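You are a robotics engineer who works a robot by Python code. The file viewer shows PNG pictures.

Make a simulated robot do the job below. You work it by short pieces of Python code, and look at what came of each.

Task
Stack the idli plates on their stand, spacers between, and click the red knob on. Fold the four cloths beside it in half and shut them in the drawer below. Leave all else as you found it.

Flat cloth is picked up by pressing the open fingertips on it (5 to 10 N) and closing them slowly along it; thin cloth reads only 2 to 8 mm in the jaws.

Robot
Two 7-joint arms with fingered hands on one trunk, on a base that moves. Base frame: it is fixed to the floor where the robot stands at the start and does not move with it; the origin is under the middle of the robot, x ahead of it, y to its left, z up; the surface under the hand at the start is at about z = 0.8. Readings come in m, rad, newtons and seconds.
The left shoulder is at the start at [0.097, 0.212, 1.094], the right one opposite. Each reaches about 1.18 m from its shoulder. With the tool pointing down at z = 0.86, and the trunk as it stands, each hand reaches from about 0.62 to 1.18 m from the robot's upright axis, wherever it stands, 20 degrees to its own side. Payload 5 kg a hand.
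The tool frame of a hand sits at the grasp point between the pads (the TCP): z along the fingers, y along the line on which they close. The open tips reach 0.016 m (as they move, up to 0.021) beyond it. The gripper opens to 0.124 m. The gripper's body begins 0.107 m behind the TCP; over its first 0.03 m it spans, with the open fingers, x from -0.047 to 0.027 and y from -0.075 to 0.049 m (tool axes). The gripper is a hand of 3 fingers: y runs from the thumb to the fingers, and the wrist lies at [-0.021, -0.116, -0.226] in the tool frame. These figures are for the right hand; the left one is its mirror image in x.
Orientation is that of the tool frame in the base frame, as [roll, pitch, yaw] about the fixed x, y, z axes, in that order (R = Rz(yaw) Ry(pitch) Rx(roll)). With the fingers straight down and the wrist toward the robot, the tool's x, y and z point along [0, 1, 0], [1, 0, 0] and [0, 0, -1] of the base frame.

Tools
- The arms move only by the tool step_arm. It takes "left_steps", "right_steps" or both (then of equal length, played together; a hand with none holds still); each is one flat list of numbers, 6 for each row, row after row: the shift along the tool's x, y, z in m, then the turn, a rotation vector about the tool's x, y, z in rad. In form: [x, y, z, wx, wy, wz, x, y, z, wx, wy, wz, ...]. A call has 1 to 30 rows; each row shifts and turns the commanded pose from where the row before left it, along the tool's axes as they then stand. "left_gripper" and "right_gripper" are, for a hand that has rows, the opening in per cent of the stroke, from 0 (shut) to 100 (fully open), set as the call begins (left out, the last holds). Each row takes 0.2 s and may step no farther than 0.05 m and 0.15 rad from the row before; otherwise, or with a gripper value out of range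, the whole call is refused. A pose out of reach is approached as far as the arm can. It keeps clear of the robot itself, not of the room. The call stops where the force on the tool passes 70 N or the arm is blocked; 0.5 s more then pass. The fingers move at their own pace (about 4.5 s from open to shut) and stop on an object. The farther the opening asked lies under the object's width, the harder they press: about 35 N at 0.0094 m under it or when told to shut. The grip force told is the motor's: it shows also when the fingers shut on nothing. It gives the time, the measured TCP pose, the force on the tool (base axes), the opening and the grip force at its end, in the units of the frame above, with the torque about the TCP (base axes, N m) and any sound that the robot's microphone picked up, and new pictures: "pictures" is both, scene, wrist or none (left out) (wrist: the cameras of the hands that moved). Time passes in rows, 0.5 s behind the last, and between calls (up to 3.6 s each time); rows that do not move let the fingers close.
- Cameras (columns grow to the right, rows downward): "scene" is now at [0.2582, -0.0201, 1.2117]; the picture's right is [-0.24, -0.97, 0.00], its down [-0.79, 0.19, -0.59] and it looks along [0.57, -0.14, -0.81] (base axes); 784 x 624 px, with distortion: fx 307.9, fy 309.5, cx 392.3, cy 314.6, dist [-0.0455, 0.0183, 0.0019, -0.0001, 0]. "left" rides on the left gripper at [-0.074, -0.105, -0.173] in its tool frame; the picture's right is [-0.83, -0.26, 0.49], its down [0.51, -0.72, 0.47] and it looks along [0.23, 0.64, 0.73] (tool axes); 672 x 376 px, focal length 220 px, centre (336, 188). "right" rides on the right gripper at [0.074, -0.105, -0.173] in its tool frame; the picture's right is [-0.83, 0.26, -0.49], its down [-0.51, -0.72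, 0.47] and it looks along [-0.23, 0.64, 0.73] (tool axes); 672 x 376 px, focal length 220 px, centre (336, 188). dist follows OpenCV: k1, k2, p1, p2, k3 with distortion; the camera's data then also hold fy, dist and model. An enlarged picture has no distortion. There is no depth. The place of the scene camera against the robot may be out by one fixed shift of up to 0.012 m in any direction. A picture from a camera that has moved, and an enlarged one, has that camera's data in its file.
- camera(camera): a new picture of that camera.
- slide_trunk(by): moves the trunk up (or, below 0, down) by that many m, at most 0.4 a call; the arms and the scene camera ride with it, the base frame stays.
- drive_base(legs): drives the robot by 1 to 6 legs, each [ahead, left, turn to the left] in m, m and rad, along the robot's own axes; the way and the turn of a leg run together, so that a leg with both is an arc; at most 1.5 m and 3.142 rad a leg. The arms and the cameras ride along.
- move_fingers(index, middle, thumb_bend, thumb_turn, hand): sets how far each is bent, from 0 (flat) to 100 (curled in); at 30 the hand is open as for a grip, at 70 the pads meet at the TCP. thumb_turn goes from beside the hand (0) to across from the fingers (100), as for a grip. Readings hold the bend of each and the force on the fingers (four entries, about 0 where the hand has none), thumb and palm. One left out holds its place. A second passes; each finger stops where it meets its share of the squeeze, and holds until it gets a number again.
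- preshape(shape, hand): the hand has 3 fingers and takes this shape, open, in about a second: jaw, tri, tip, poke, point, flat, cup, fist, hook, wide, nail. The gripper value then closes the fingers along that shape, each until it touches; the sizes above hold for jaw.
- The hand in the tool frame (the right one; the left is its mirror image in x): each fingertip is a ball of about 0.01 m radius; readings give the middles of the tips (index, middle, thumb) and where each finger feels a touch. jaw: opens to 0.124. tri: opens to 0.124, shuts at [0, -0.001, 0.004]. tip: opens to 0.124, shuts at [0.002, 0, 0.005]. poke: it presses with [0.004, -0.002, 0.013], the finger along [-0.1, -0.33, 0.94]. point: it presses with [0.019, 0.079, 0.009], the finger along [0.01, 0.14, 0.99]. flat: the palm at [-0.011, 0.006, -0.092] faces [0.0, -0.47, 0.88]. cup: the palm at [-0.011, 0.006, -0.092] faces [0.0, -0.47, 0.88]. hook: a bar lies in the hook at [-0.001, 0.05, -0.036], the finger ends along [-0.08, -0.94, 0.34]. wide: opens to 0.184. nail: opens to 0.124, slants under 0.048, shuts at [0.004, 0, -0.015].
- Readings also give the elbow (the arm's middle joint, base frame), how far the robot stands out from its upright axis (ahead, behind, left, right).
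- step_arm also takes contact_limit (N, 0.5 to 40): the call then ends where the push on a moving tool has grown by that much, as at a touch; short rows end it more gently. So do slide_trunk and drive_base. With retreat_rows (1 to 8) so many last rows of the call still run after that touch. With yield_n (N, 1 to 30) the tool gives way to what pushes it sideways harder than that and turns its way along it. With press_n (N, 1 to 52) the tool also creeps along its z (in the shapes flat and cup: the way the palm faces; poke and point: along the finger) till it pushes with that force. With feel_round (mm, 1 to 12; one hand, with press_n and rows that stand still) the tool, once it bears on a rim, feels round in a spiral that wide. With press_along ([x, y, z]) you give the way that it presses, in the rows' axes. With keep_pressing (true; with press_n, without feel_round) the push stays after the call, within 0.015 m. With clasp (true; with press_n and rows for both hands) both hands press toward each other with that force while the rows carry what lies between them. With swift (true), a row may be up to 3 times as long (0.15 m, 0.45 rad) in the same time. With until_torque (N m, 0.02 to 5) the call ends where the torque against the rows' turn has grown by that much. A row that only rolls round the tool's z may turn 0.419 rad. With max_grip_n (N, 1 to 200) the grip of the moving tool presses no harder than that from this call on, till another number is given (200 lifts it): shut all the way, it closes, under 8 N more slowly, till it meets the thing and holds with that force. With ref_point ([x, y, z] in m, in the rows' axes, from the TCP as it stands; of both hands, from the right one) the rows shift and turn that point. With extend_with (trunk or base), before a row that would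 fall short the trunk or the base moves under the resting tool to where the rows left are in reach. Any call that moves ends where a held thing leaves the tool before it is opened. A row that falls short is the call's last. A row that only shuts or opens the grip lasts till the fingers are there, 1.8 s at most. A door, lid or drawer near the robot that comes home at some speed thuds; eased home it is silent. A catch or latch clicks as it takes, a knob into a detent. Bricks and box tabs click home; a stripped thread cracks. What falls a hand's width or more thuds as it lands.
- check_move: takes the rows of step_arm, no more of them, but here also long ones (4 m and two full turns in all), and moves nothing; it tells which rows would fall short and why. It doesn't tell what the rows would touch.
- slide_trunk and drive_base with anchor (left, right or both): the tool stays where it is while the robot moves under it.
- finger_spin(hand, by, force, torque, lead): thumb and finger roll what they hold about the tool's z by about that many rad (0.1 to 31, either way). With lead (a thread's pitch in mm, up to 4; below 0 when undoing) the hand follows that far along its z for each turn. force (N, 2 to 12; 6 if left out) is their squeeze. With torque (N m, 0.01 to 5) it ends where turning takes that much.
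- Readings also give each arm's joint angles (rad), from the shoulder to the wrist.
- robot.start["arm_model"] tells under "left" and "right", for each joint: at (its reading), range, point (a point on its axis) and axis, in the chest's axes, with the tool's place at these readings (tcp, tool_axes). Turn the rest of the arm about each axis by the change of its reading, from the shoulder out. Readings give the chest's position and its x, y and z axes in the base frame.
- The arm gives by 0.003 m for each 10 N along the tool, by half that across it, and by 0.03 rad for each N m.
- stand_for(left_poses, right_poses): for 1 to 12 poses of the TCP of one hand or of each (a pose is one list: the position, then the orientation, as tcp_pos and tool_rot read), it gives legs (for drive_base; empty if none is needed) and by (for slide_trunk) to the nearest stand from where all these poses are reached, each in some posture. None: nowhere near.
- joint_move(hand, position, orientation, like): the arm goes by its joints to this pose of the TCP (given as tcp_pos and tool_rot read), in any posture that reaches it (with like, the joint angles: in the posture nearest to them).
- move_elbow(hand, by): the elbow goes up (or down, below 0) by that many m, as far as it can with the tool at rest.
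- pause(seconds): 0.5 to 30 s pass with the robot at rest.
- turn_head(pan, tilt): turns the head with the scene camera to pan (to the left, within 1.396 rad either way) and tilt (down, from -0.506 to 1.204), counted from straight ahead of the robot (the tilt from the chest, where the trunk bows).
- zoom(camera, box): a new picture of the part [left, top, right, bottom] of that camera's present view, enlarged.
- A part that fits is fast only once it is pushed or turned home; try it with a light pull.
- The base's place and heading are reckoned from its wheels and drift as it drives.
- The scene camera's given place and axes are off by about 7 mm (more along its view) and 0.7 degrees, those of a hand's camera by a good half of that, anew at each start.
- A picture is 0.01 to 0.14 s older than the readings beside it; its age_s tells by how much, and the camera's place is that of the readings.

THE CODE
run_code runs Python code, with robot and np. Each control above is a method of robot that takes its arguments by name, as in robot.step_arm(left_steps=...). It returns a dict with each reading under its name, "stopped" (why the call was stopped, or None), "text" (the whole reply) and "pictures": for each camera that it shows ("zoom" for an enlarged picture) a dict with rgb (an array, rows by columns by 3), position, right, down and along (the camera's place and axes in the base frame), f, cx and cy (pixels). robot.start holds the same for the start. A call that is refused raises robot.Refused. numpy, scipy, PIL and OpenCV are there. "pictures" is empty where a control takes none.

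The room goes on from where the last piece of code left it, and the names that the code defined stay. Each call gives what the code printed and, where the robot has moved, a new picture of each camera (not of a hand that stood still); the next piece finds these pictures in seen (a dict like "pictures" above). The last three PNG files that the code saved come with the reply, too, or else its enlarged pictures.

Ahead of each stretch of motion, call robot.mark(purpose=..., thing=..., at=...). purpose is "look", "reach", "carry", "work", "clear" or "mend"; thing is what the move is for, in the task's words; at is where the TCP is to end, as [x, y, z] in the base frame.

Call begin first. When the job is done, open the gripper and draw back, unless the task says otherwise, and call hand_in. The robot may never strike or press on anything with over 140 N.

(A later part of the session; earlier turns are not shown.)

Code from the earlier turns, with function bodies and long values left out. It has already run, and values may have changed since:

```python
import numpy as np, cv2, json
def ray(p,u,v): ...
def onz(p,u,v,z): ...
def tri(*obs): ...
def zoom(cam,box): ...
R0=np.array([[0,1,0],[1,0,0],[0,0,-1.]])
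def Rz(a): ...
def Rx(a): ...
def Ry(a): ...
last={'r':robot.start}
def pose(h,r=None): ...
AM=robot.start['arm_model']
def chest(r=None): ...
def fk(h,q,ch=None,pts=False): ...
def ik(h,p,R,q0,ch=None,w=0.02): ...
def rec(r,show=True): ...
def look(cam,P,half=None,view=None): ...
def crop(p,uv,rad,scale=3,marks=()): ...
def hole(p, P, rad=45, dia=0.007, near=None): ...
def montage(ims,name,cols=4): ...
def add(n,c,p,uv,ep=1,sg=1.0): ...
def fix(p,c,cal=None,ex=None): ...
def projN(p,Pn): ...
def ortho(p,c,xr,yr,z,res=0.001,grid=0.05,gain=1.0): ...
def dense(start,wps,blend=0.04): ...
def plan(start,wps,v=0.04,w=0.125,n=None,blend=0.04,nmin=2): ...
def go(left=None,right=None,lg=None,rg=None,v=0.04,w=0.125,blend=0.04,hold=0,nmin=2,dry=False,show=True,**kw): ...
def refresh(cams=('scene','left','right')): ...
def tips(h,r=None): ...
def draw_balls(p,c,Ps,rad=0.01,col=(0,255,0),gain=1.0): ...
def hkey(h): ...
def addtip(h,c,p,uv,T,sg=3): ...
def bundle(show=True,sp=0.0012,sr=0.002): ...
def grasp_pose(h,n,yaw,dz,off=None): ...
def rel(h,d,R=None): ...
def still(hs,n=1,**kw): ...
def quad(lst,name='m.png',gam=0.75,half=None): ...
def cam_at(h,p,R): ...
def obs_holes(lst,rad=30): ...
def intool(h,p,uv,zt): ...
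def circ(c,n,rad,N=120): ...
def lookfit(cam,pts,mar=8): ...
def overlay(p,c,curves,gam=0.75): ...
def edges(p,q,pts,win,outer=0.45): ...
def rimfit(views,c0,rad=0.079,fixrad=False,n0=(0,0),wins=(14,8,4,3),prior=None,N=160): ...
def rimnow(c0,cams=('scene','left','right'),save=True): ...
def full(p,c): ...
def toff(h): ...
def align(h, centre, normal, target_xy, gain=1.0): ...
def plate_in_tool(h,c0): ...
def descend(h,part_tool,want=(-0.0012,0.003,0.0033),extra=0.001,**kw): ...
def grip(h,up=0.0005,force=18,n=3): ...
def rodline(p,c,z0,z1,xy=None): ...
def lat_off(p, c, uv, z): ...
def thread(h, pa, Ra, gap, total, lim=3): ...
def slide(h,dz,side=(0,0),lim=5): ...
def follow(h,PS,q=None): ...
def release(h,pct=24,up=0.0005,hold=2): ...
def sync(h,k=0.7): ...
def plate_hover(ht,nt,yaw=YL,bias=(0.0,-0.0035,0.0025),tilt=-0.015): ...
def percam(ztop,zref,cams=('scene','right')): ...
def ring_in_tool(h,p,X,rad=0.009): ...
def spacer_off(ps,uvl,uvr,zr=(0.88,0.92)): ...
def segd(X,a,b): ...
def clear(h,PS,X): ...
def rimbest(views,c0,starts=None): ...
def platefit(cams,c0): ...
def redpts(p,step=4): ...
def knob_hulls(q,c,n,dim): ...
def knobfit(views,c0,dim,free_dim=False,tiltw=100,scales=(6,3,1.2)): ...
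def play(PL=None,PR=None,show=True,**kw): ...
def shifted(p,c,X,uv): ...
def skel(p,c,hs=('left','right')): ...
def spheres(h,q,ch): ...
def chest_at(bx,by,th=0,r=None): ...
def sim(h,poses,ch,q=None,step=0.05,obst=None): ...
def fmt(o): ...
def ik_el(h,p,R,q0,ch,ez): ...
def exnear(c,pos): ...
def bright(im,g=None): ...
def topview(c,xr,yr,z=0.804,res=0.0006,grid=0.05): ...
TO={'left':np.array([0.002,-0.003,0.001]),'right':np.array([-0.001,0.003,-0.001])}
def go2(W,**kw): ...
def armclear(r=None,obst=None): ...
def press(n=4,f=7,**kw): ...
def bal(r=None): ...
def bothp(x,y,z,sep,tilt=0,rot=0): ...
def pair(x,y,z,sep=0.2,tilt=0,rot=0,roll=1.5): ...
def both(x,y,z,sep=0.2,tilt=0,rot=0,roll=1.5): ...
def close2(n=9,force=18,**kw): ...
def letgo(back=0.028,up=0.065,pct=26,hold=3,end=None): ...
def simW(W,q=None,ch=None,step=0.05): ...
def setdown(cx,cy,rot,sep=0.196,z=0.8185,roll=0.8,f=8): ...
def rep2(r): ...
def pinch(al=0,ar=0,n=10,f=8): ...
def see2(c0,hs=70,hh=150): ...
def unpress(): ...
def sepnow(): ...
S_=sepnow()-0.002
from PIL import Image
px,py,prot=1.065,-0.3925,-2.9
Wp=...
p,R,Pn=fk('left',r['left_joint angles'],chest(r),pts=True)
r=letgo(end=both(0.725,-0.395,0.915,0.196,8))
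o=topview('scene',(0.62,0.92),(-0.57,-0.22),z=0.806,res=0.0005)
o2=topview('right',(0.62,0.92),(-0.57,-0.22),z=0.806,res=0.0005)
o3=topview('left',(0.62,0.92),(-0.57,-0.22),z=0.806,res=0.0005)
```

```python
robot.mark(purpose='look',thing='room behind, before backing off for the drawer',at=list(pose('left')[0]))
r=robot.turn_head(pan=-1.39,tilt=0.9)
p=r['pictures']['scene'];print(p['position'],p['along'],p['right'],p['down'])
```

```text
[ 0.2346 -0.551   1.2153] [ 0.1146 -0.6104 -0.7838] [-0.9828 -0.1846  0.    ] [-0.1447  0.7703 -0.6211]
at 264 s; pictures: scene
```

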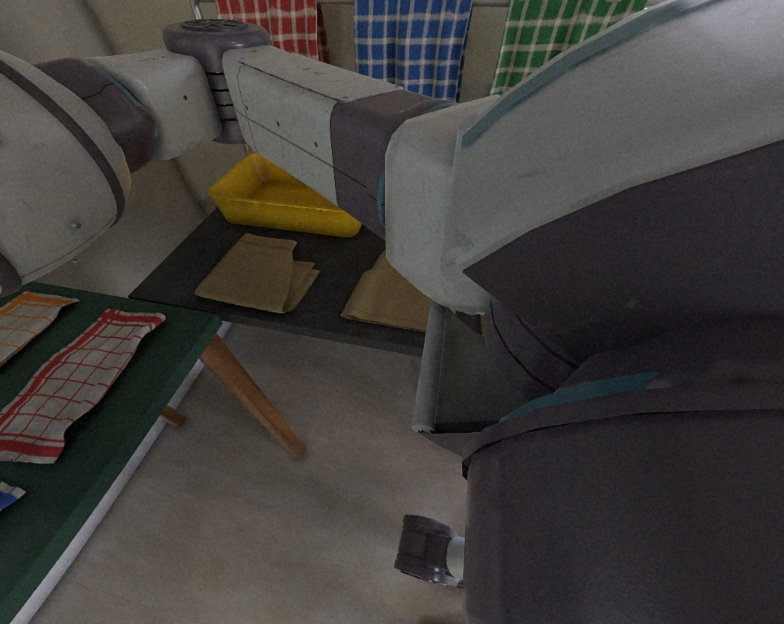

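```python
for bx in(-0.22,-0.27):
  ch=chest_at(bx,-0.4643)
  for t in(55,70,85):
    Rh=Ry(-t)@R0
    W=[((bx+0.73,-0.2,0.80),Ry(-t*0.7)@R0),((0.54,-0.137,0.72),Rh),((0.60,-0.137,0.70),Rh),((0.45,-0.137,0.70),Rh),((0.30,-0.137,0.70),Rh),((0.26,-0.137,0.71),Rh),((0.27,-0.137,0.82),Ry(-t*0.5)@R0),((0.40,-0.25,0.92),R0)]
    o=sim('left',W,ch);print(bx,t,fmt(o))
print(armclear())
```

```text
-0.22 55 c0.12 e0.000 m0.24(j4) el[0.06 0.19 1.03] | c0.11 e0.000 m0.50(j4) el[0.05 0.18 0.98] | c0.09 e0.000 m0.66(j4) el[0.09 0.16 0.97] | c0.14 e0.000 m0.37(j4) el[0.01 0.19 0.99] | c0.25 e0.000 m0.16(j4) el[-0.06  0.21  1.01] | c0.38 e0.000 m0.11(j4) el[-0.08  0.22  1.02] | c0.29 e0.079 m0.00(j4) el[-0.16  0.22  1.17] | c0.21 e0.063 m0.14(j4) el[0.12 0.14 0.98]
-0.22 70 c0.13 e0.000 m0.25(j4) el[0.06 0.18 1.01] | c0.13 e0.000 m0.61(j4) el[0.07 0.16 0.96] | c0.10 e0.000 m0.59(j7) el[0.11 0.14 0.94] | c0.16 e0.000 m0.50(j4) el[0.03 0.18 0.96] | c0.27 e0.000 m0.31(j4) el[-0.03  0.2   0.97] | c0.40 e0.000 m0.25(j4) el[-0.04  0.21  0.98] | c0.31 e0.075 m0.00(j4) el[-0.17  0.22  1.14] | c0.21 e0.074 m0.14(j4) el[0.11 0.16 1.01]
-0.22 85 c0.14 e0.000 m0.30(j4) el[0.06 0.18 1.  ] | c0.14 e0.000 m0.46(j6) el[0.1  0.14 0.92] | c0.12 e0.000 m0.47(j7) el[0.13 0.11 0.91] | c0.17 e0.000 m0.34(j6) el[0.06 0.15 0.92] | c0.29 e0.000 m0.17(j6) el[0.   0.18 0.93] | c0.42 e0.000 m0.13(j6) el[-0.01  0.19  0.94] | c0.33 e0.064 m0.00(j4) el[-0.15  0.22  1.12] | c0.21 e0.081 m0.14(j4) el[0.11 0.16 1.02]
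-0.27 55 c0.17 e0.000 m0.24(j4) el[0.01 0.19 1.03] | c0.12 e0.000 m0.60(j4) el[0.03 0.17 0.98] | c0.09 e0.000 m0.76(j7) el[0.07 0.14 0.96] | c0.14 e0.000 m0.45(j4) el[-0.02  0.18  0.98] | c0.25 e0.000 m0.22(j4) el[-0.09  0.21  1.  ] | c0.38 e0.000 m0.15(j4) el[-0.11  0.22  1.01] | c0.30 e0.048 m0.00(j4) el[-0.18  0.23  1.11] | c0.21 e0.024 m0.26(j4) el[0.08 0.15 1.05]
-0.27 70 c0.18 e0.000 m0.25(j4) el[0.01 0.18 1.01] | c0.13 e0.000 m0.63(j7) el[0.05 0.15 0.95] | c0.10 e0.000 m0.56(j7) el[0.08 0.12 0.93] | c0.16 e0.000 m0.58(j4) el[0.01 0.17 0.95] | c0.27 e0.000 m0.36(j4) el[-0.06  0.19  0.97] | c0.40 e0.000 m0.29(j4) el[-0.08  0.2   0.98] | c0.31 e0.048 m0.00(j4) el[-0.19  0.23  1.1 ] | c0.21 e0.034 m0.26(j4) el[0.08 0.15 1.06]
-0.27 85 c0.19 e0.000 m0.30(j4) el[0.01 0.18 1.  ] | c0.15 e0.000 m0.50(j7) el[0.07 0.12 0.92] | c0.12 e0.000 m0.42(j7) el[0.1  0.09 0.9 ] | c0.17 e0.000 m0.40(j6) el[0.03 0.14 0.92] | c0.29 e0.000 m0.23(j6) el[-0.03  0.17  0.93] | c0.42 e0.000 m0.19(j6) el[-0.05  0.18  0.94] | c0.33 e0.040 m0.00(j4) el[-0.18  0.23  1.09] | c0.21 e0.042 m0.26(j4) el[0.08 0.16 1.07]
{'left': np.float64(0.081), 'right': np.float64(0.267)}
at 264 s; pictures: none, as the robot has not moved
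```

```python
robot.mark(purpose='reach',thing='drawer handle',at=[0.597,-0.137,0.70])
robot.turn_head(pan=0.12,tilt=0.8)
r=rec(robot.drive_base(legs=[[-0.35,0,0]]))
cmd={h:pose(h) for h in('left','right')}
print(r['text'][:200])
refresh();p=look('scene',np.array([0.6,-0.14,0.70]),half=70)
```

```text
t 268.5 stopped: None
left [0.369, -0.2906, 0.9136] [3.002, 0.021, 1.571] F [-0.3, 0.0, 0.1] M [-0.01, -0.03, 0.01] w 0.0302 g 0.2 ff [0.0, 0.0, 0.0, 0.1, 0.0, 0.0]
right [0.3721, -0.4939, 0.9169] [3.004, -0.026, 1.58] F [-0.4, 0.3, 0.1] M [-0.04, -0.06, -0.03] w 0.0325 g 0.1 ff [0.1, 0.0, 0.0, 0.1, 0.0, 0.0]
{'robot x, y, heading': [-0.3075, -0.466, 0.013], 'chest position': [-0.2303, -0.4649, 1.1062]}
time_s: 268.5
left_tcp_pos: [0.369, -0.2906, 0.9136]
left_tool_rot: [3.002, 0.021, 1.571]
left_force: [-0.3, 0.0, 0.1]
left_moment: [-0.01, -0.03, 0.01]
left_gripper_width: 0.0302
left_grasp_force: 0.
at 268 s; pictures: scene, right, left, 778_zoom.png
```

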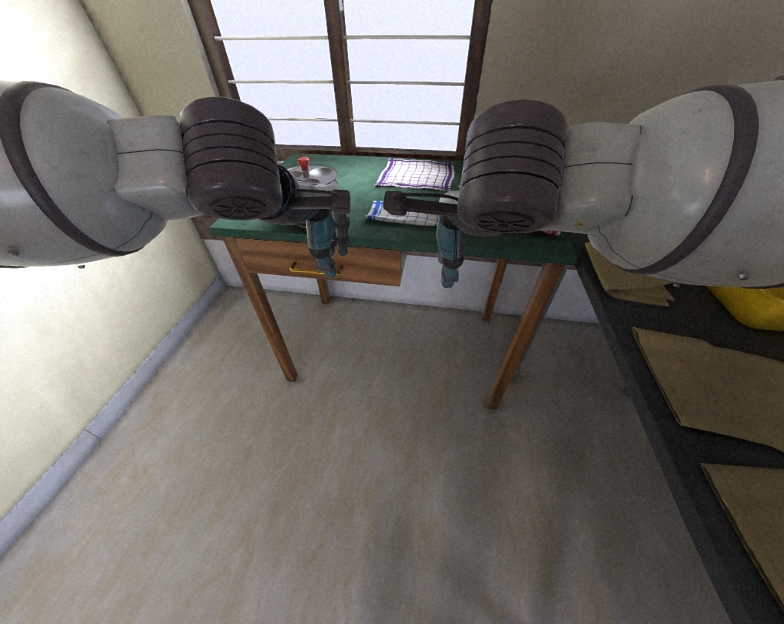

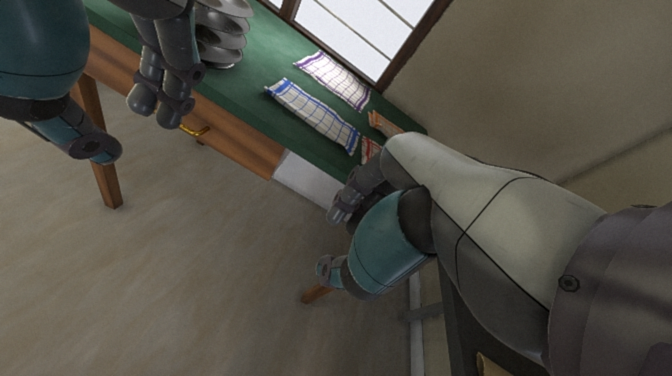

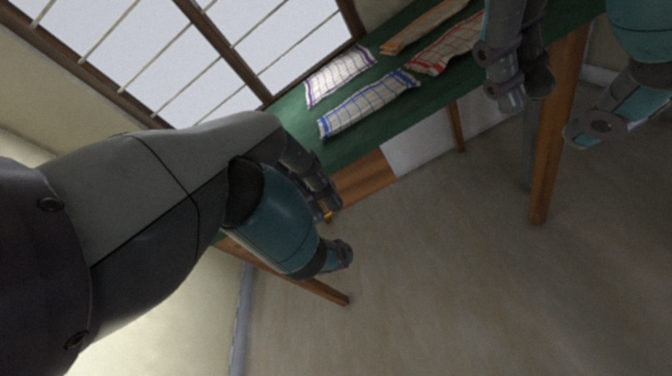

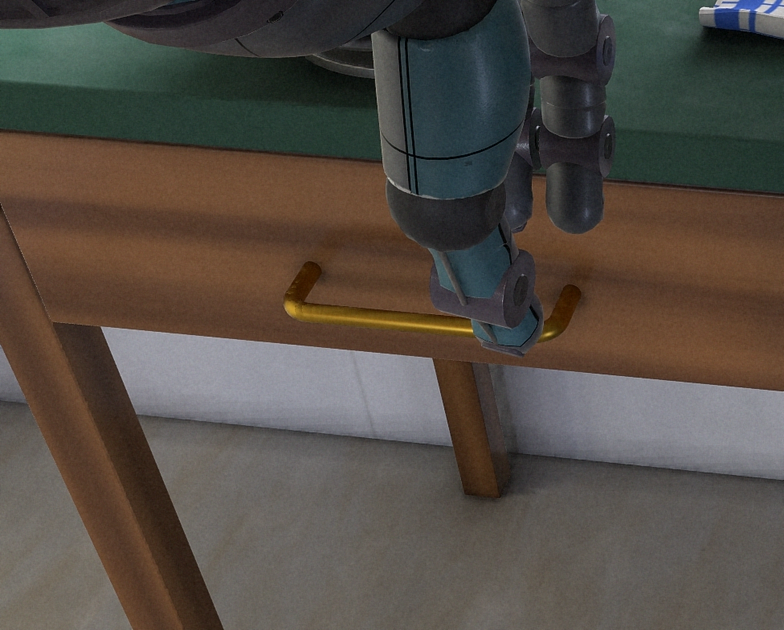

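```python
ps_=p
pr=look('right',np.array([0.6,-0.19,0.70]),half=45)
print(onz(ps_,293,309,0.699),onz(ps_,551,333,0.699),onz(ps_,312,268,0.699),onz(ps_,573,291,0.699))
Image.fromarray(bright(pr['rgb'])).save('a.png')
```

```text
[ 0.6016 -0.0862  0.699 ] [ 0.5992 -0.2199  0.699 ] [ 0.6361 -0.0837  0.699 ] [ 0.6341 -0.2225  0.699 ]
at 268 s; pictures: a.png
```

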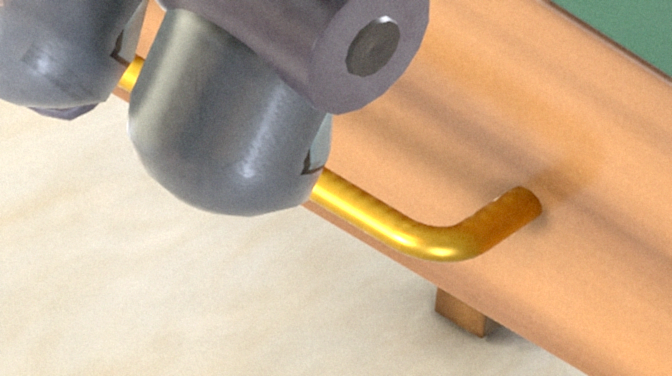

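```python
print(tri((ps_,551,333),(pr,445,245)));print(tri((ps_,573,291),(pr,528,200)))
print(onz(pr,445,245,0.699),onz(pr,528,200,0.699),onz(pr,130,73,0.699))
```

```text
(array([ 0.6108, -0.2153,  0.6902]), [0.0008, 0.0008])
(array([ 0.64  , -0.2203,  0.6946]), [0.0003, 0.0003])
[ 0.603  -0.2193  0.699 ] [ 0.6357 -0.2224  0.699 ] [ 0.6012 -0.133   0.699 ]
at 268 s; pictures: none, as the robot has not moved
```

```python
Rh=Rz(-1)@Ry(-78)@R0
HB=np.array([0.602,-0.153,0.698])
zt=Rh[:,2]
pre=HB-zt*0.05-TO['left']
W=[((0.46,-0.19,0.78),Ry(-50)@R0),(pre,Rh)]
print(fmt(sim('left',W,chest())))
robot.mark(purpose='reach',thing='drawer handle',at=list(HB))
r=go(left=W,lg=36,v=0.035)
refresh()
pl=look('left',HB,half=110);pr=look('right',HB,half=50);ps_=look('scene',HB,half=60)
montage([bright(pl['rgb']),bright(pr['rgb']),bright(ps_['rgb'])[127:503,56:728]],'m.png',2)
```

```text
c0.18 e0.000 m0.38(j4) el[-0.02  0.17  1.  ] | c0.14 e0.000 m0.50(j7) el[0.05 0.11 0.92]
t 271.3 stopped: None
left [0.5522, -0.1491, 0.7077] [1.779, 0.0, 1.555] F [0.1, -0.1, 0.1] M [-0.05, 0.1, 0.04] w 0.0423 g 0.0 ff [0.1, 0.0, 0.1, 0.0, 0.0, 0.0]
right [0.3728, -0.4937, 0.9159] [3.006, -0.026, 1.579] F [-0.1, 0.1, 0.0] M [-0.01, -0.03, -0.02] w 0.0325 g 0.0 ff [0.1, 0.0, 0.0, 0.0, 0.0, 0.0]
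{"left joints allow a turn about the tool's z of": [4.538, -4.189], 'robot x, y, heading': [-0.3077, -0.466, 0.013], 'chest position': [-0.2293, -0.4648, 1.1061]}
  left rows 12 err [0.0011 0.     0.0003] [-0.     -0.0012  0.0017] q [1.576, 0.92, -1.707, 1.562, -1.276, -1.285, 2.491] elbow [0.038, 0.1081, 0.905]
at 271 s; pictures: scene, left, m.png
```

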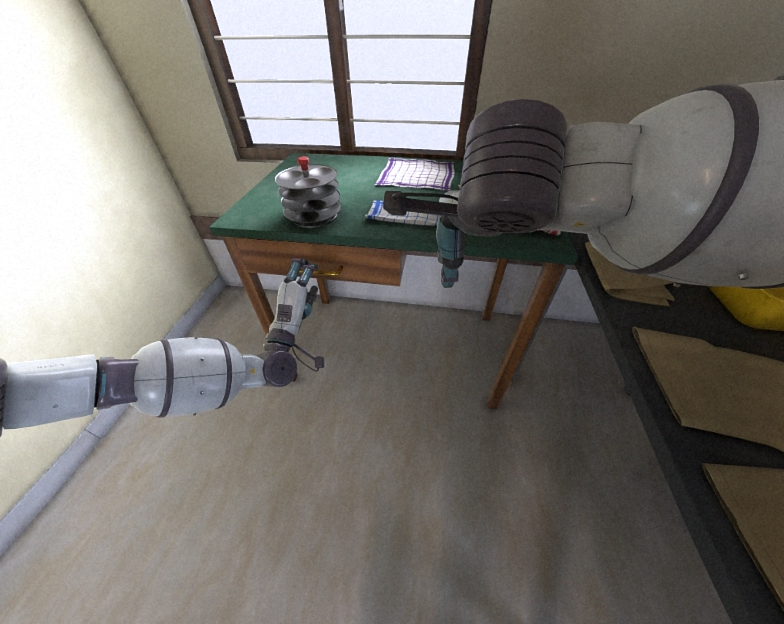

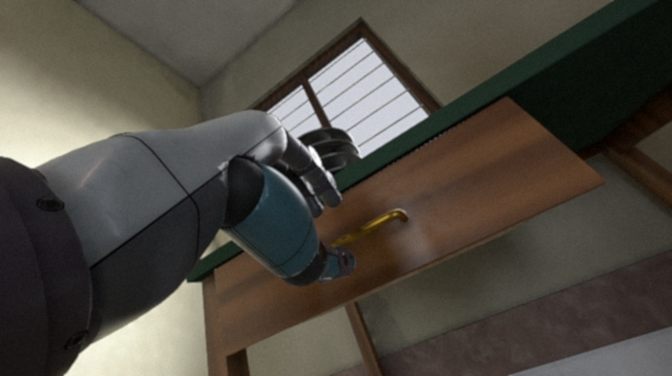

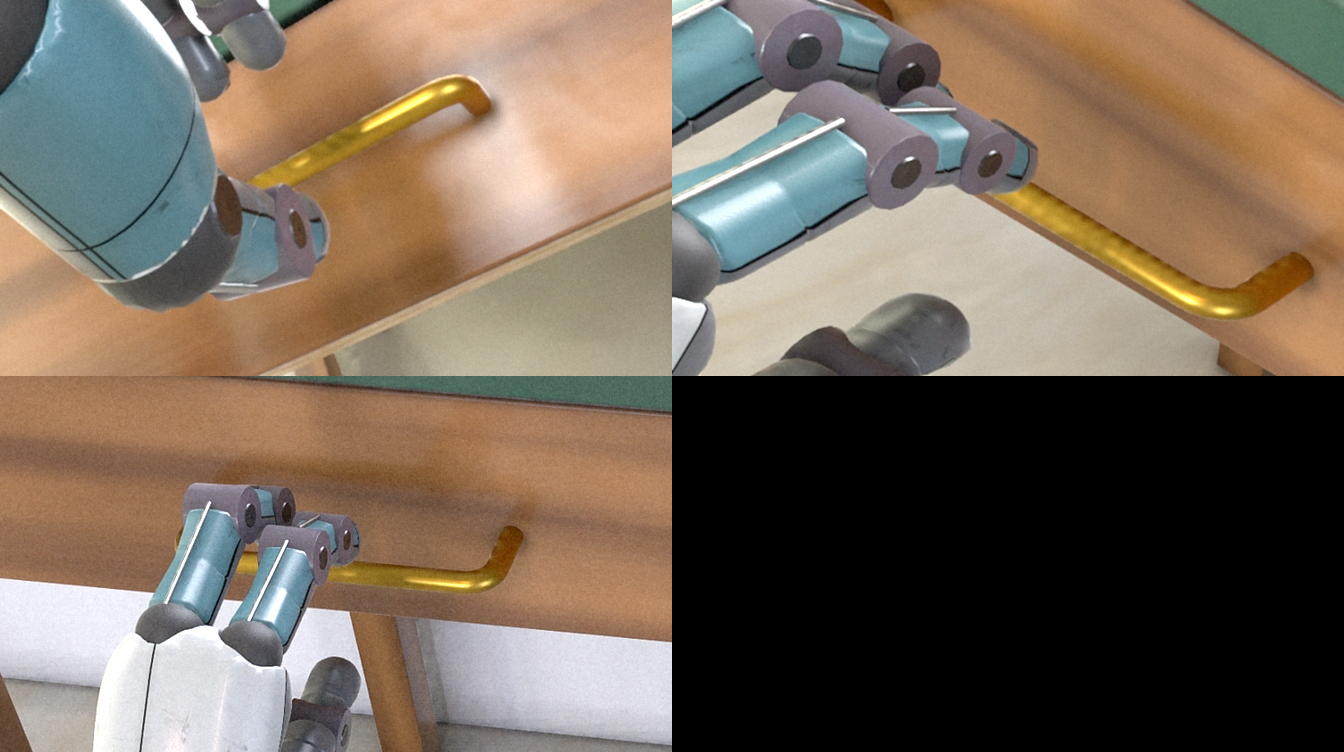

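```python
A=tri((pl,452,87),(pr,1228-672,303),(ps_,484+56,580-376+127));B=tri((pl,479,105),(pr,1300-672,264),(ps_,511+56,533-376+127))
C=tri((pl,260,187),(pr,1015-672,192))
print(A,B)
print(onz(pr,1020-672,195,A[0][2]))
# drawer side seen from the left camera
pl2=look('left',np.array([0.75,-0.39,0.68]),half=110);Image.fromarray(bright(pl2['rgb'])).save('a.png')
```

```text
(array([ 0.5968, -0.2167,  0.7052]), [0.0092, 0.006, 0.0039]) (array([ 0.6302, -0.2199,  0.704 ]), [0.0082, 0.0049, 0.0035])
[ 0.5948 -0.1613  0.7052]
at 271 s; pictures: a.png
```

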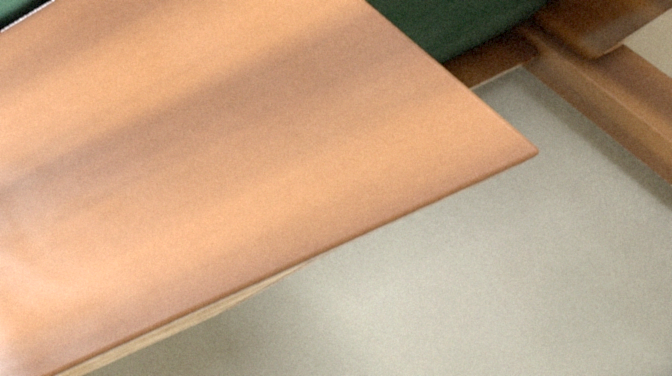

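```python
def onx(p,u,v,x):
    o,d=ray(p,u,v);return o+d*(x-o[0])/d[0]
for x in(0.59,0.6,0.61):
    print(x,onx(pl,452,87,x),onx(pl,260,187,x),onx(pl,479,105,x+0.034),'|',onx(pr,1228-672,303,x),onx(ps_,540,331,x))
print(tri((pl,452,87),(pr,1228-672,303)),tri((pl,452,87),(ps_,540,331)))
# thumb tip of the left hand as seen from right and scene
p_,R_=pose('left');th=p_+R_@np.array(last['r']['left_fingertips'][2]);print(th,tri((pr,930-672,330),(ps_,333+56,683-376+127)))
```

```text
0.59 [ 0.59   -0.2085  0.7069] [ 0.59   -0.1303  0.7076] [ 0.624  -0.2124  0.7056] | [ 0.59   -0.2274  0.7138] [ 0.59   -0.2219  0.7076]
0.6 [ 0.6    -0.208   0.7098] [ 0.6    -0.1264  0.7105] [ 0.634  -0.2121  0.7081] | [ 0.6    -0.2217  0.7033] [ 0.6    -0.2182  0.6994]
0.61 [ 0.61   -0.2075  0.7127] [ 0.61   -0.1225  0.7134] [ 0.644  -0.2118  0.7106] | [ 0.61   -0.216   0.6928] [ 0.61   -0.2146  0.6912]
(array([ 0.5985, -0.215 ,  0.7063]), [0.0075, 0.0075]) (array([ 0.5934, -0.2144,  0.7059]), [0.0063, 0.0063])
[ 0.5492 -0.1488  0.6747] (array([ 0.5679, -0.1552,  0.6626]), [0.0001, 0.0001])
at 271 s; pictures: none, as the robot has not moved
```

```python
g=np.array([0.602,-0.143,0.7055])
r=go(left=[(g,Rh)],v=0.02,contact_limit=5)
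refresh()
pl=look('left',g,half=80);pr=look('right',HB,half=40);ps_=look('scene',HB,half=40)
montage([bright(pl['rgb']),bright(pr['rgb']),bright(ps_['rgb'])[127:503,56:728]],'m.png',2)
```

```text
t 273.8 stopped: None
left [0.6026, -0.1421, 0.7056] [1.78, 0.0, 1.559] F [-0.1, 0.0, 0.5] M [-0.04, 0.16, 0.0] w 0.0423 g 0.1 ff [0.1, 0.0, 0.0, 0.0, 0.1, 0.1]
right [0.3729, -0.4938, 0.9158] [3.006, -0.026, 1.579] F [0.0, 0.1, 0.0] M [-0.03, -0.01, -0.02] w 0.0325 g 0.0 ff [0.1, 0.0, 0.0, 0.0, 0.0, 0.0]
{"left joints allow a turn about the tool's z of": [4.538, -5.411], 'robot x, y, heading': [-0.3077, -0.466, 0.013], 'chest position': [-0.2292, -0.4648, 1.1057]}
  left rows 5 err [0.0006 0.0009 0.0001] [-0.     -0.0002  0.0057] q [1.607, 0.853, -1.698, 1.424, -1.269, -1.227, 2.555] elbow [0.064, 0.0859, 0.901]
at 274 s; pictures: scene, left, m.png
```

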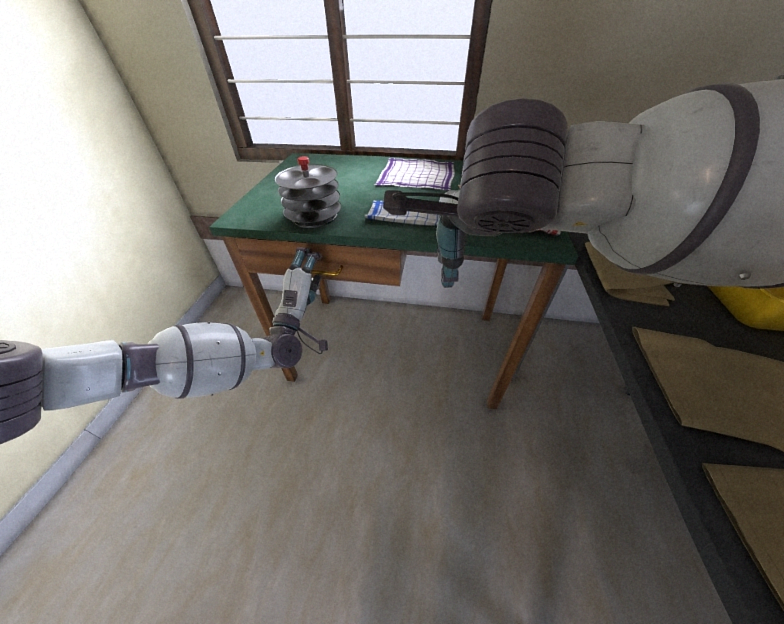

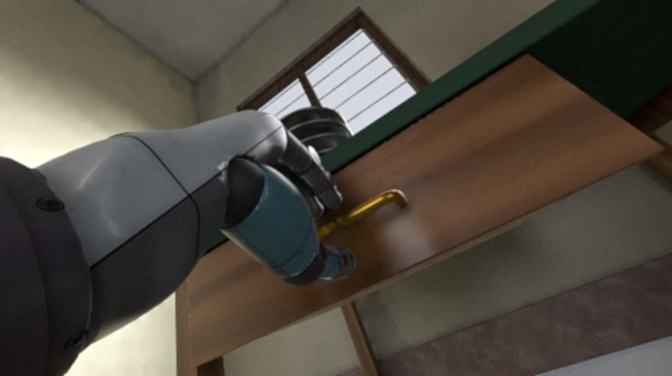

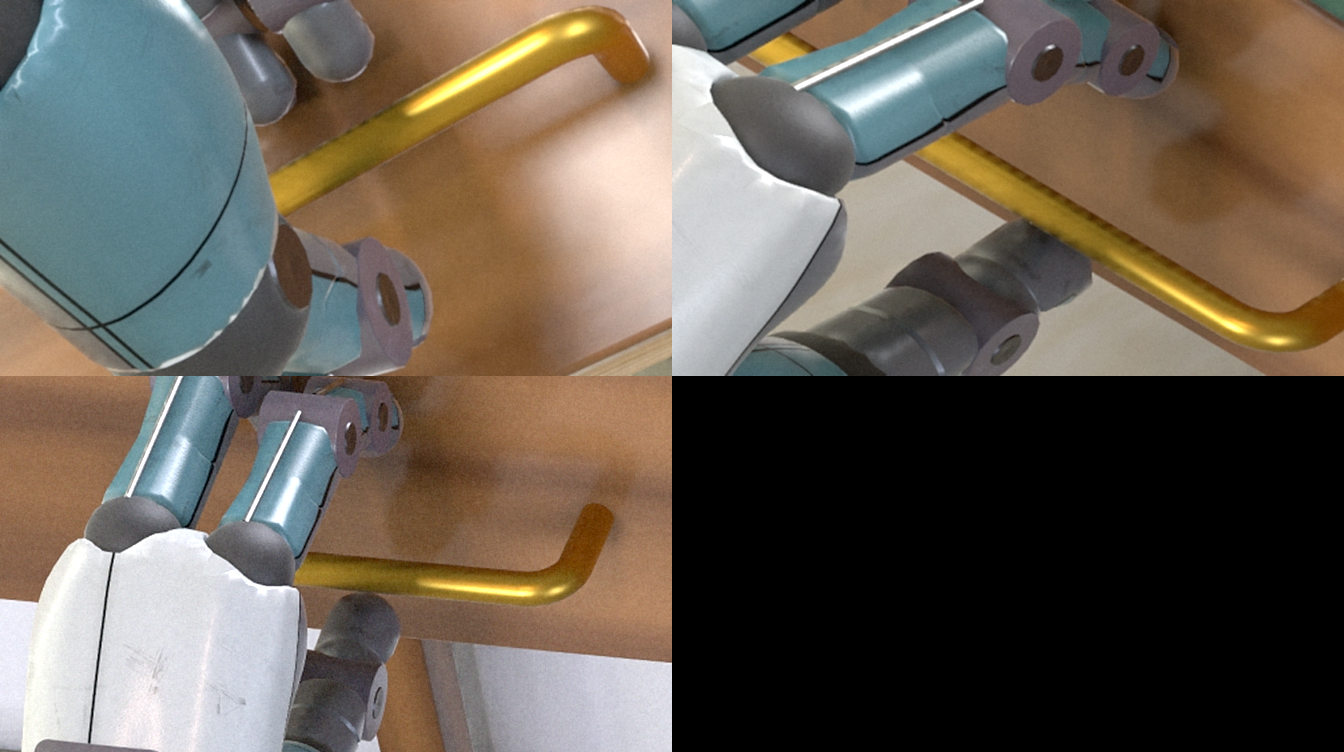

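```python
for x in(0.58,0.59,0.6,0.61):
    print(x,onx(pl,585,27,x),onx(pl,280,192,x),onx(pl,632,65,x+0.034))
p_,R_=pose('left');print([np.round(p_+R_@np.array(t),4) for t in last['r']['left_fingertips']])
```

```text
0.58 [ 0.58   -0.2096  0.7019] [ 0.58   -0.1396  0.7028] [ 0.614  -0.2134  0.7016]
0.59 [ 0.59   -0.2094  0.7057] [ 0.59   -0.1353  0.7065] [ 0.624  -0.2134  0.7047]
0.6 [ 0.6    -0.2091  0.7094] [ 0.6    -0.1309  0.7103] [ 0.634  -0.2134  0.7077]
0.61 [ 0.61   -0.2089  0.7131] [ 0.61   -0.1265  0.714 ] [ 0.644  -0.2134  0.7108]
[array([ 0.6144, -0.1514,  0.7354]), array([ 0.6147, -0.1267,  0.7354]), array([ 0.5996, -0.1418,  0.6726])]
at 274 s; pictures: none, as the robot has not moved
```

```python
g=np.array([0.607,-0.143,0.7085])
r=play(PL=[(np.array([0.605,-0.143,0.7075]),Rh),(g,Rh)]+[(g,Rh)]*7,left_gripper=0,max_grip_n=40)
print(r['left_fingertips'])
refresh()
pl=look('left',g,half=80);pr=look('right',HB,half=40)
montage([bright(pl['rgb']),bright(pr['rgb'])],'m.png',2)
```

```text
t 276.0 stopped: None
left [0.6082, -0.1426, 0.7029] [1.784, -0.001, 1.554] F [-0.5, -0.1, -10.7] M [-0.05, -0.1, -0.02] w 0.0025 g 34.7 ff [0.1, 0.0, 0.1, 0.1, 20.5, 0.0]
right [0.3739, -0.4935, 0.915] [3.007, -0.026, 1.579] F [0.0, 0.0, -0.3] M [0.0, -0.03, -0.01] w 0.0325 g 0.1 ff [0.0, 0.1, 0.0, 0.0, 0.0, 0.0]
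{"left joints allow a turn about the tool's z of": [4.538, -5.411], 'robot x, y, heading': [-0.3077, -0.466, 0.013], 'chest position': [-0.2283, -0.4644, 1.1053]}
  left err [ 0.0012  0.0004 -0.0056] [0.0011 0.0037 0.0007] q [1.607, 0.845, -1.696, 1.408, -1.269, -1.22, 2.559] elbow [0.0669, 0.0831, 0.8989]
[[-0.0079, 0.0009, 0.0011], [0.0156, -0.0011, 0.0014], [0.0, -0.0123, 0.0018]]
at 276 s; pictures: scene, left, m.png
```

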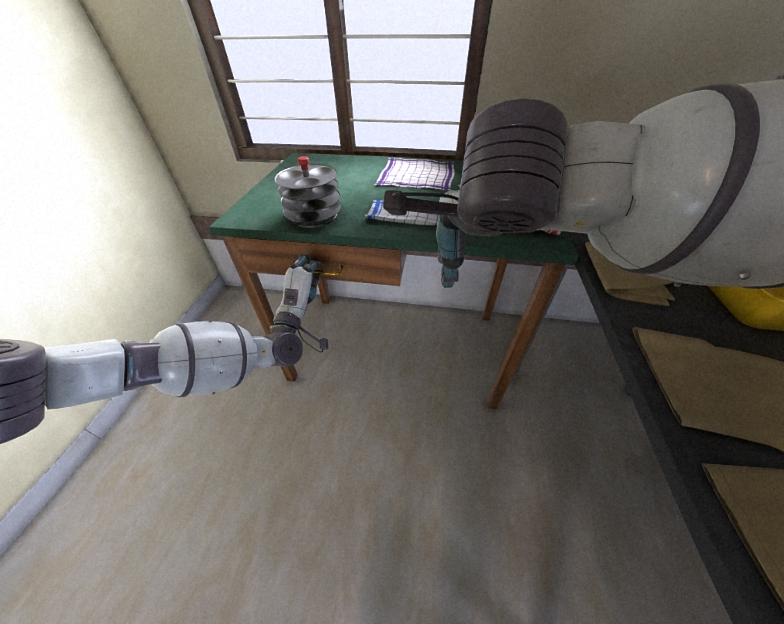

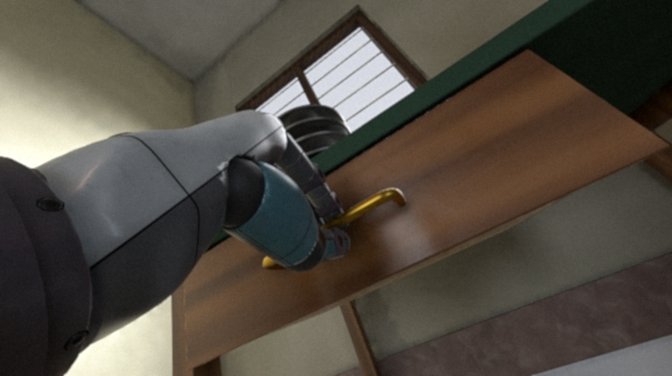

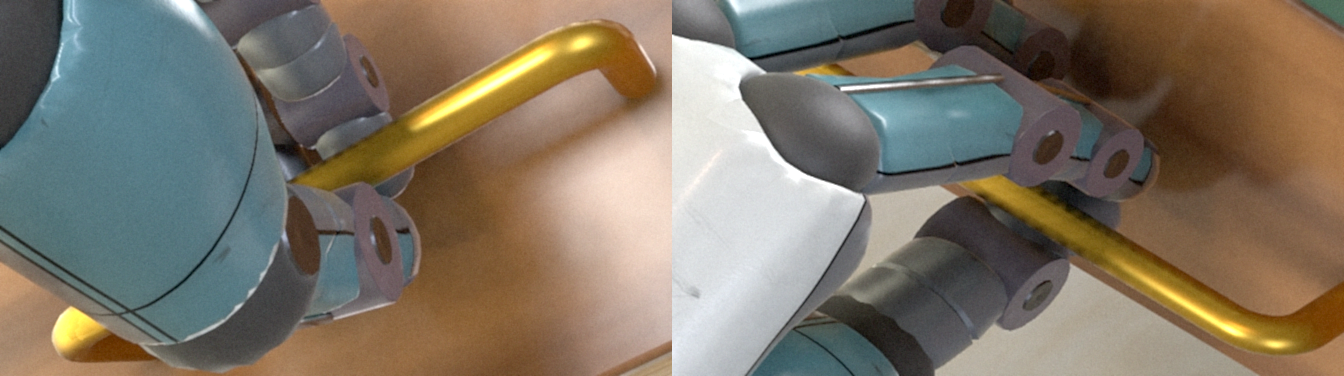

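```python
dv=np.array([-1,0.015,0.0])
p0=np.array([0.607,-0.143,0.7035])
ss=np.cumsum([0.004,0.008,0.012,0.016]+[0.02]*5+[0.016,0.01,0.004]);print(ss[-1])
robot.mark(purpose='work',thing='drawer',at=list(p0+dv*ss[-1]))
cmd['left']=(p0,Rh)   # rows are pure pulls; the yield relieves the upward load
r=play(PL=[(p0+dv*s,Rh) for s in ss],yield_n=4)
print(r['text'][-400:]);print(r['left_fingertips'])
```

```text
0.17000000000000004
t 278.7 stopped: None
left [0.445, -0.1395, 0.6981] [1.81, 0.0, 1.55] F [13.8, -1.1, 7.1] M [-0.1, 0.16, 0.04] w 0.0 g 35.3 ff [24.7, 0.0, 0.1, 0.0, 0.1, 0.0]
right [0.3728, -0.4941, 0.9155] [3.006, -0.026, 1.579] F [-0.1, 0.3, -0.3] M [-0.04, -0.05, -0.04] w 0.0325 g 0.1 ff [0.1, 0.1, 0.0, 0.0, 0.0, 0.0]
{"left joints allow a turn about the tool's z of": [1.745, -4.014], 'robot x, y, heading': [-0.3077, -0.466, 0.013], 'chest position': [-0.2291, -0.4651, 1.1056]}
  left err [ 0.008   0.0009 -0.0054] [ 0.0006  0.0298 -0.0033] q [1.438, 1.068, -1.669, 1.794, -1.34, -1.344, 2.414] elbow [-0.03, 0.151, 0.9122]
 -1.613]
right_elbow: [0.1739, -0.9609, 1.105]
left joints allow a turn about the tool's z of: [1.745, -4.014]
trunk travel left (down, up): [-0.284, 0.28]
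robot x, y, heading: [-0.3077, -0.466, 0.013]
stands out: [0.78, 0.3, 0.7, 0.58]
chest position: [-0.2291, -0.4651, 1.1056]
chest axes: [[0.8111, 0.0067, -0.5849], [-0.0081, 1.0, 0.0003], [0.5849, 0.0045, 0.8111]]
head pan, tilt: [0.119, 0.799]
[[-0.0081, 0.0041, 0.0041], [0.0129, -0.0018, 0.0031], [-0.0012, -0.0076, 0.0022]]
at 279 s; pictures: scene, left
```

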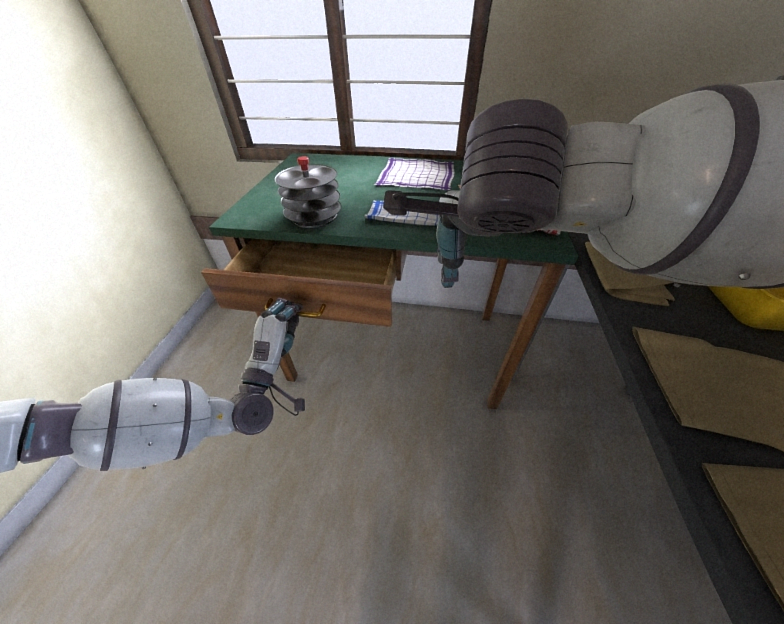

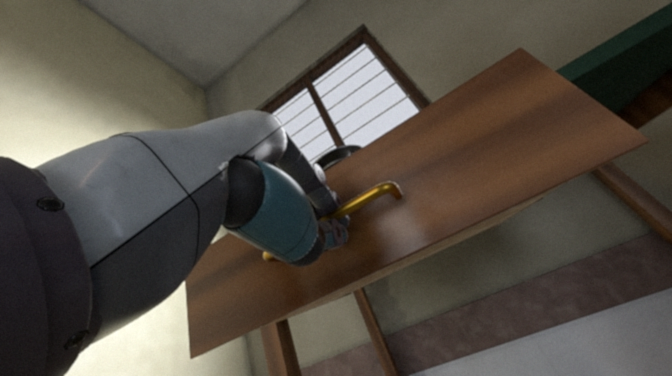

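```python
refresh()
pl=zoom('left',[400,130,660,276]);ps_=zoom('scene',[190,200,420,340])
Image.fromarray(bright(pl['rgb'])).save('a.png');Image.fromarray(bright(ps_['rgb'])).save('b.png');print(ps_['rgb'].shape,pl['rgb'].shape)
```

```text
(630, 784, 3) (376, 672, 3)
at 279 s; pictures: a.png, b.png
```

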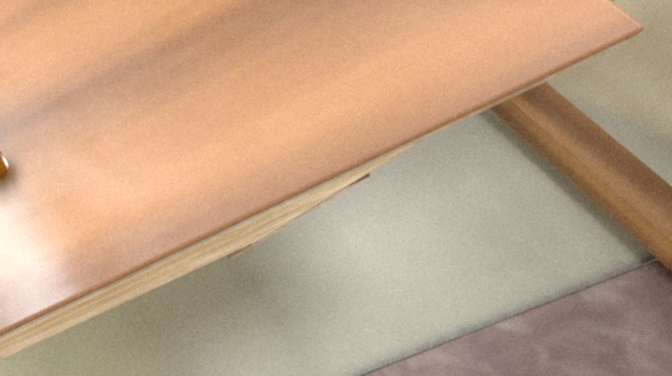

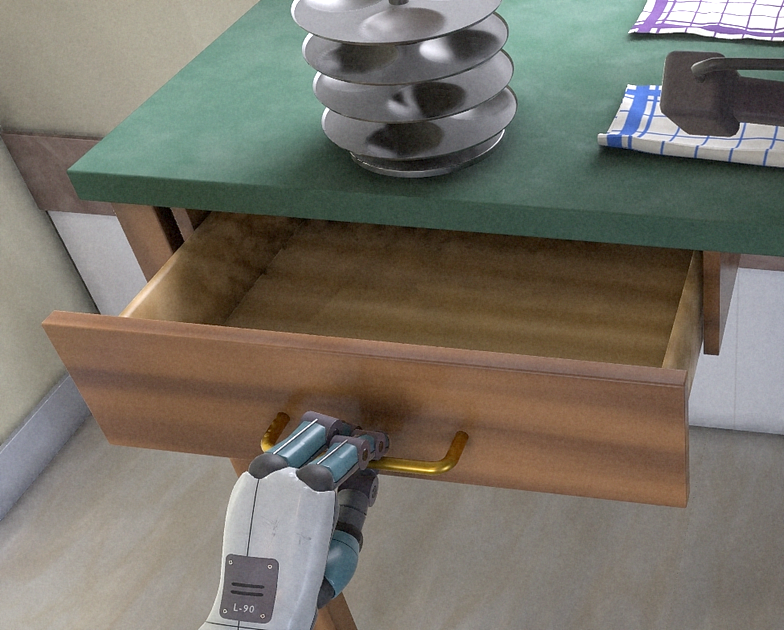

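```python
def ony(p,u,v,y):
    o,d=ray(p,u,v);return o+d*(y-o[1])/d[1]
for y in(-0.36,-0.37,-0.38): print(ony(pl,305,215,y),ony(pl,410,146,y),ony(pl,643,28,y-0.015))
xf=0.476
print('front panel',onx(ps_,43,323,xf+0.004),onx(ps_,110,443,xf+0.004),onx(ps_,684,385,xf-0.004),onx(ps_,686,506,xf-0.004))
print('top inner edge',onz(ps_,56,311,0.767),onz(ps_,687,371,0.767))
print('table edge',onz(ps_,68,171,0.8),onz(ps_,780,222,0.8),onx(ps_,78,199,0.64),onx(ps_,780,255,0.63))
for z in(0.74,0.75,0.76): print('side tops',z,onz(ps_,127,314,z),onz(ps_,212,214,z),onz(ps_,668,366,z),onz(ps_,697,252,z))
for z in(0.64,0.65): print('floor left',z,onz(ps_,222,324,z),onz(ps_,303,222,z))
```

```text
[ 0.6915 -0.36    0.6557] [ 0.5509 -0.36    0.6565] [ 0.46   -0.375   0.6522]
[ 0.7207 -0.37    0.6569] [ 0.5708 -0.37    0.6578] [ 0.4726 -0.385   0.6531]
[ 0.75   -0.38    0.6581] [ 0.5907 -0.38    0.6591] [ 0.4852 -0.395   0.654 ]
front panel [0.48   0.0787 0.7703] [0.48   0.0797 0.6505] [ 0.472  -0.3825  0.7698] [ 0.472  -0.3834  0.6495]
top inner edge [0.4982 0.0811 0.767 ] [ 0.4898 -0.3822  0.767 ]
table edge [0.6316 0.134  0.8   ] [ 0.6295 -0.4342  0.8   ] [0.64   0.1445 0.7689] [ 0.63   -0.436   0.7706]
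side tops 0.74 [0.5333 0.0566 0.74  ] [0.6751 0.0548 0.74  ] [ 0.5249 -0.3637  0.74  ] [ 0.671  -0.3668  0.74  ]
side tops 0.75 [0.5215 0.046  0.75  ] [0.6603 0.0443 0.75  ] [ 0.5132 -0.3655  0.75  ] [ 0.6563 -0.3686  0.75  ]
side tops 0.76 [0.5096 0.0355 0.76  ] [0.6456 0.0339 0.76  ] [ 0.5015 -0.3673  0.76  ] [ 0.6416 -0.3704  0.76  ]
floor left 0.64 [0.6489 0.068  0.64  ] [0.8206 0.06   0.64  ]
floor left 0.65 [0.6371 0.0591 0.65  ] [0.8058 0.0512 0.65  ]
at 279 s; pictures: none, as the robot has not moved
```

```python
p2=zoom('scene',[215,225,315,290]);Image.fromarray(bright(p2['rgb'])).save('c.png')
p3=zoom('left',[280,170,580,338]);Image.fromarray(bright(p3['rgb'])).save('d.png');print(p3['position'])
```

```text
[ 0.2508 -0.2093  0.6371]
at 279 s; pictures: c.png, d.png
```

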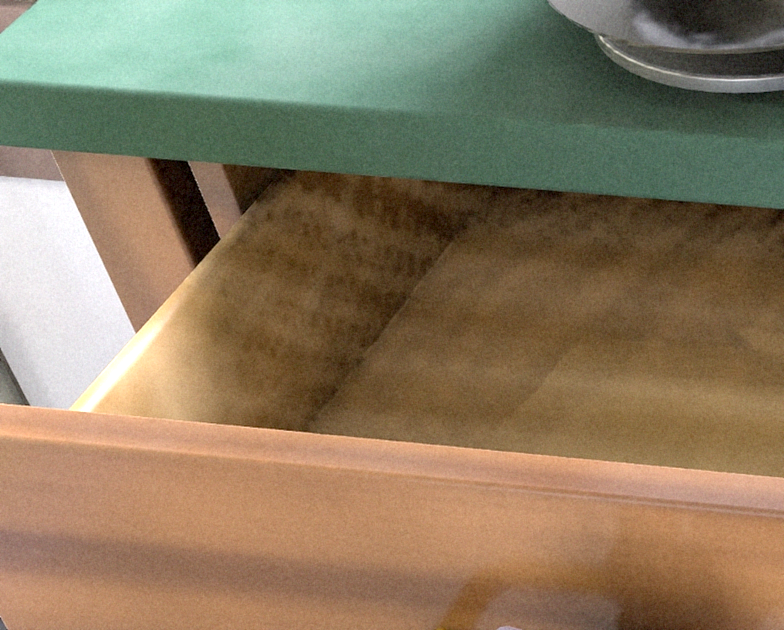

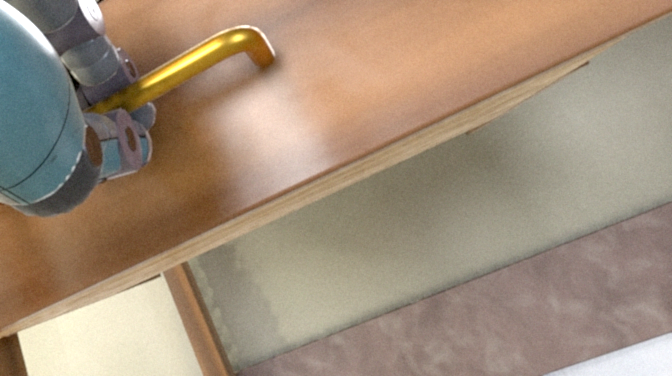

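```python
print(ony(p3,588,64,-0.395),ony(p3,468,135,-0.395),ony(p3,490,121,-0.375),ony(p3,160,277,0.07))
```

```text
[ 0.6758 -0.395   0.6592] [ 1.07   -0.395   0.6634] [ 0.87   -0.375   0.6601] [0.983  0.07   0.6624]
at 279 s; pictures: none, as the robot has not moved
```

```python
dv=np.array([-1,0.019,0.0])
p0,Rm=pose('left');Rc=Ry(-0.5)@Rm;cmd['left']=(p0,Rc)
ss=np.cumsum([0.008,0.014,0.018,0.018,0.014,0.008])
robot.mark(purpose='work',thing='drawer',at=list(p0+dv*0.15))
r=play(PL=[(p0+dv*s+[0,0,min(s*0.1,0.003)],Rc) for s in ss])
p0,Rm=pose('left');cmd['left']=(p0,Rc)
if not r['stopped'] and r['left_force'][0]<22:
    r=play(PL=[(p0+dv*s,Rc) for s in np.arange(1,8)*0.01],contact_limit=10)
print(r['text'][:300])
```

```text
t 280.4 stopped: None
left [0.3652, -0.1379, 0.6991] [1.812, -0.002, 1.55] F [13.2, -2.0, 0.3] M [-0.09, 0.12, 0.02] w 0.0 g 35.2 ff [0.8, 0.0, 0.1, 0.0, 34.2, 0.0]
right [0.3736, -0.4939, 0.9153] [3.007, -0.026, 1.579] F [-0.2, 0.0, 0.2] M [-0.01, -0.01, -0.01] w 0.0325 g 0.1 ff [0.0, 0.1, 0.1, 0.1, 0.0, 0.0]
{"left joints allow a turn about the tool's z of": [1.745, -4.014], 'robot x, y, heading': [-0.3077, -0.466, 0.013], 'chest position': [-0.2284, -0.4652, 1.1063]}
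  left err [ 0.0002  0.0001 -0.002 ] [0.002  0.0107 0.    ] q [1.36, 1.155, -1.695, 1.937, -1.403, -1.433, 2.37] elbow [-0.07, 0.172, 0.9249]
t 283.6 stopped: None
left [0.2951, -0.1367, 0.6994] [1.811, -0.002, 1.55] F [13.6, -2.6, -0.2] M [-0.09, 0.02, 0.02] w 0.0 g 35.1 ff [0.0, 0.1, 0.1, 0.1, 35.6, 0.0]
right [0.3736, -0.4938, 0.9153] [3.007, -0.026, 1.579] F [-0.1, 0.2, 0.0] M [-0.04, -0.02, -0.03] w 0.0325 g 0.1 ff [0.0, 0.0, 0.1, 0.0, 0.1, 0.0]
{"left joints allow a turn about the tool's z of": [1.745, -3.316], 'robot x, y, heading': [-0.3077, -0.466, 0.013], 'chest position': [-0.2283, -0.4651, 1.1058]}
  left err [-0.0001 -0.0001  0.0003] [0.002  0.0097 0.    ] q [1.293, 1.222, -1.735, 2.04, -1.475, -1.518, 2.339] elbow [-0.1011, 0.1849, 0.936]
time_s: 283.6
left_tcp_pos: [0.2951, -0.1367, 0.6994]
left_tool_rot: [1.811, -0.002, 1.55]
left_force: [13.6, -2.6, -0.2]
left_moment: [-0.09, 0.02, 0.02]
left_gripper_width: 0.0
left_grasp_force: 35.1
left_shape: jaw
left_bend: [71.0, 73.0, 69.0, 100.0]
left_finger forces: [0.0, 0.1, 0.1, 0.1, 35.6
at 284 s; pictures: scene, left
```

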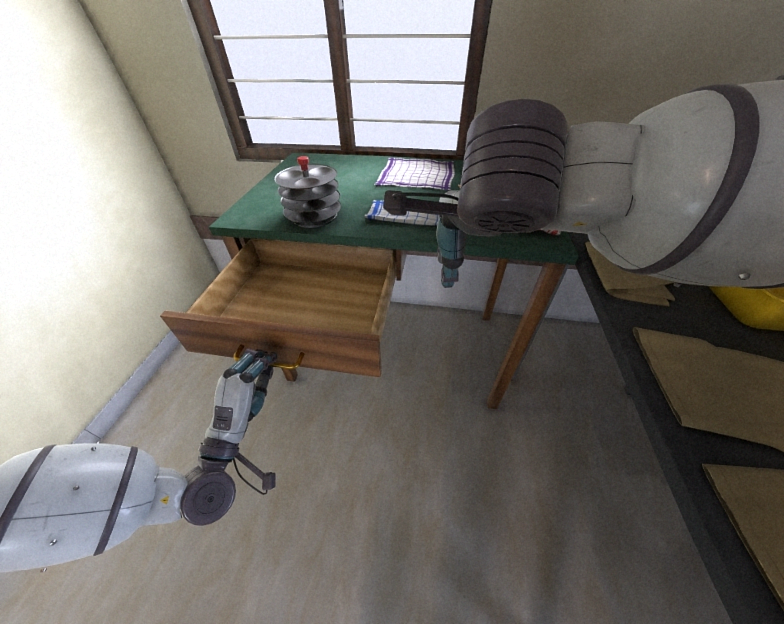

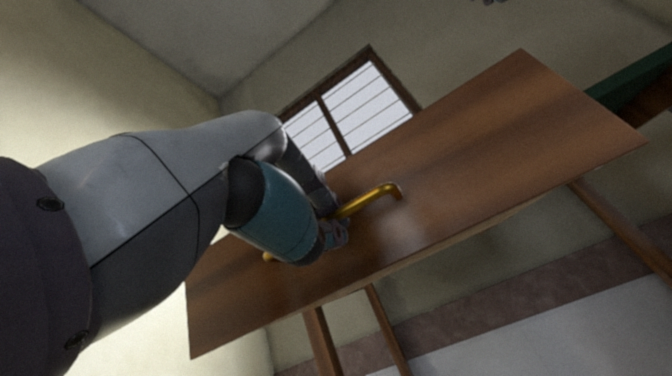

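```python
refresh();ps_=zoom('scene',[150,200,420,400]);Image.fromarray(bright(ps_['rgb'])).save('b.png')
pr=look('right',np.array([0.5,-0.15,0.68]),half=190);Image.fromarray(bright(pr['rgb'])).save('a.png')
```

```text
at 284 s; pictures: b.png, a.png
```

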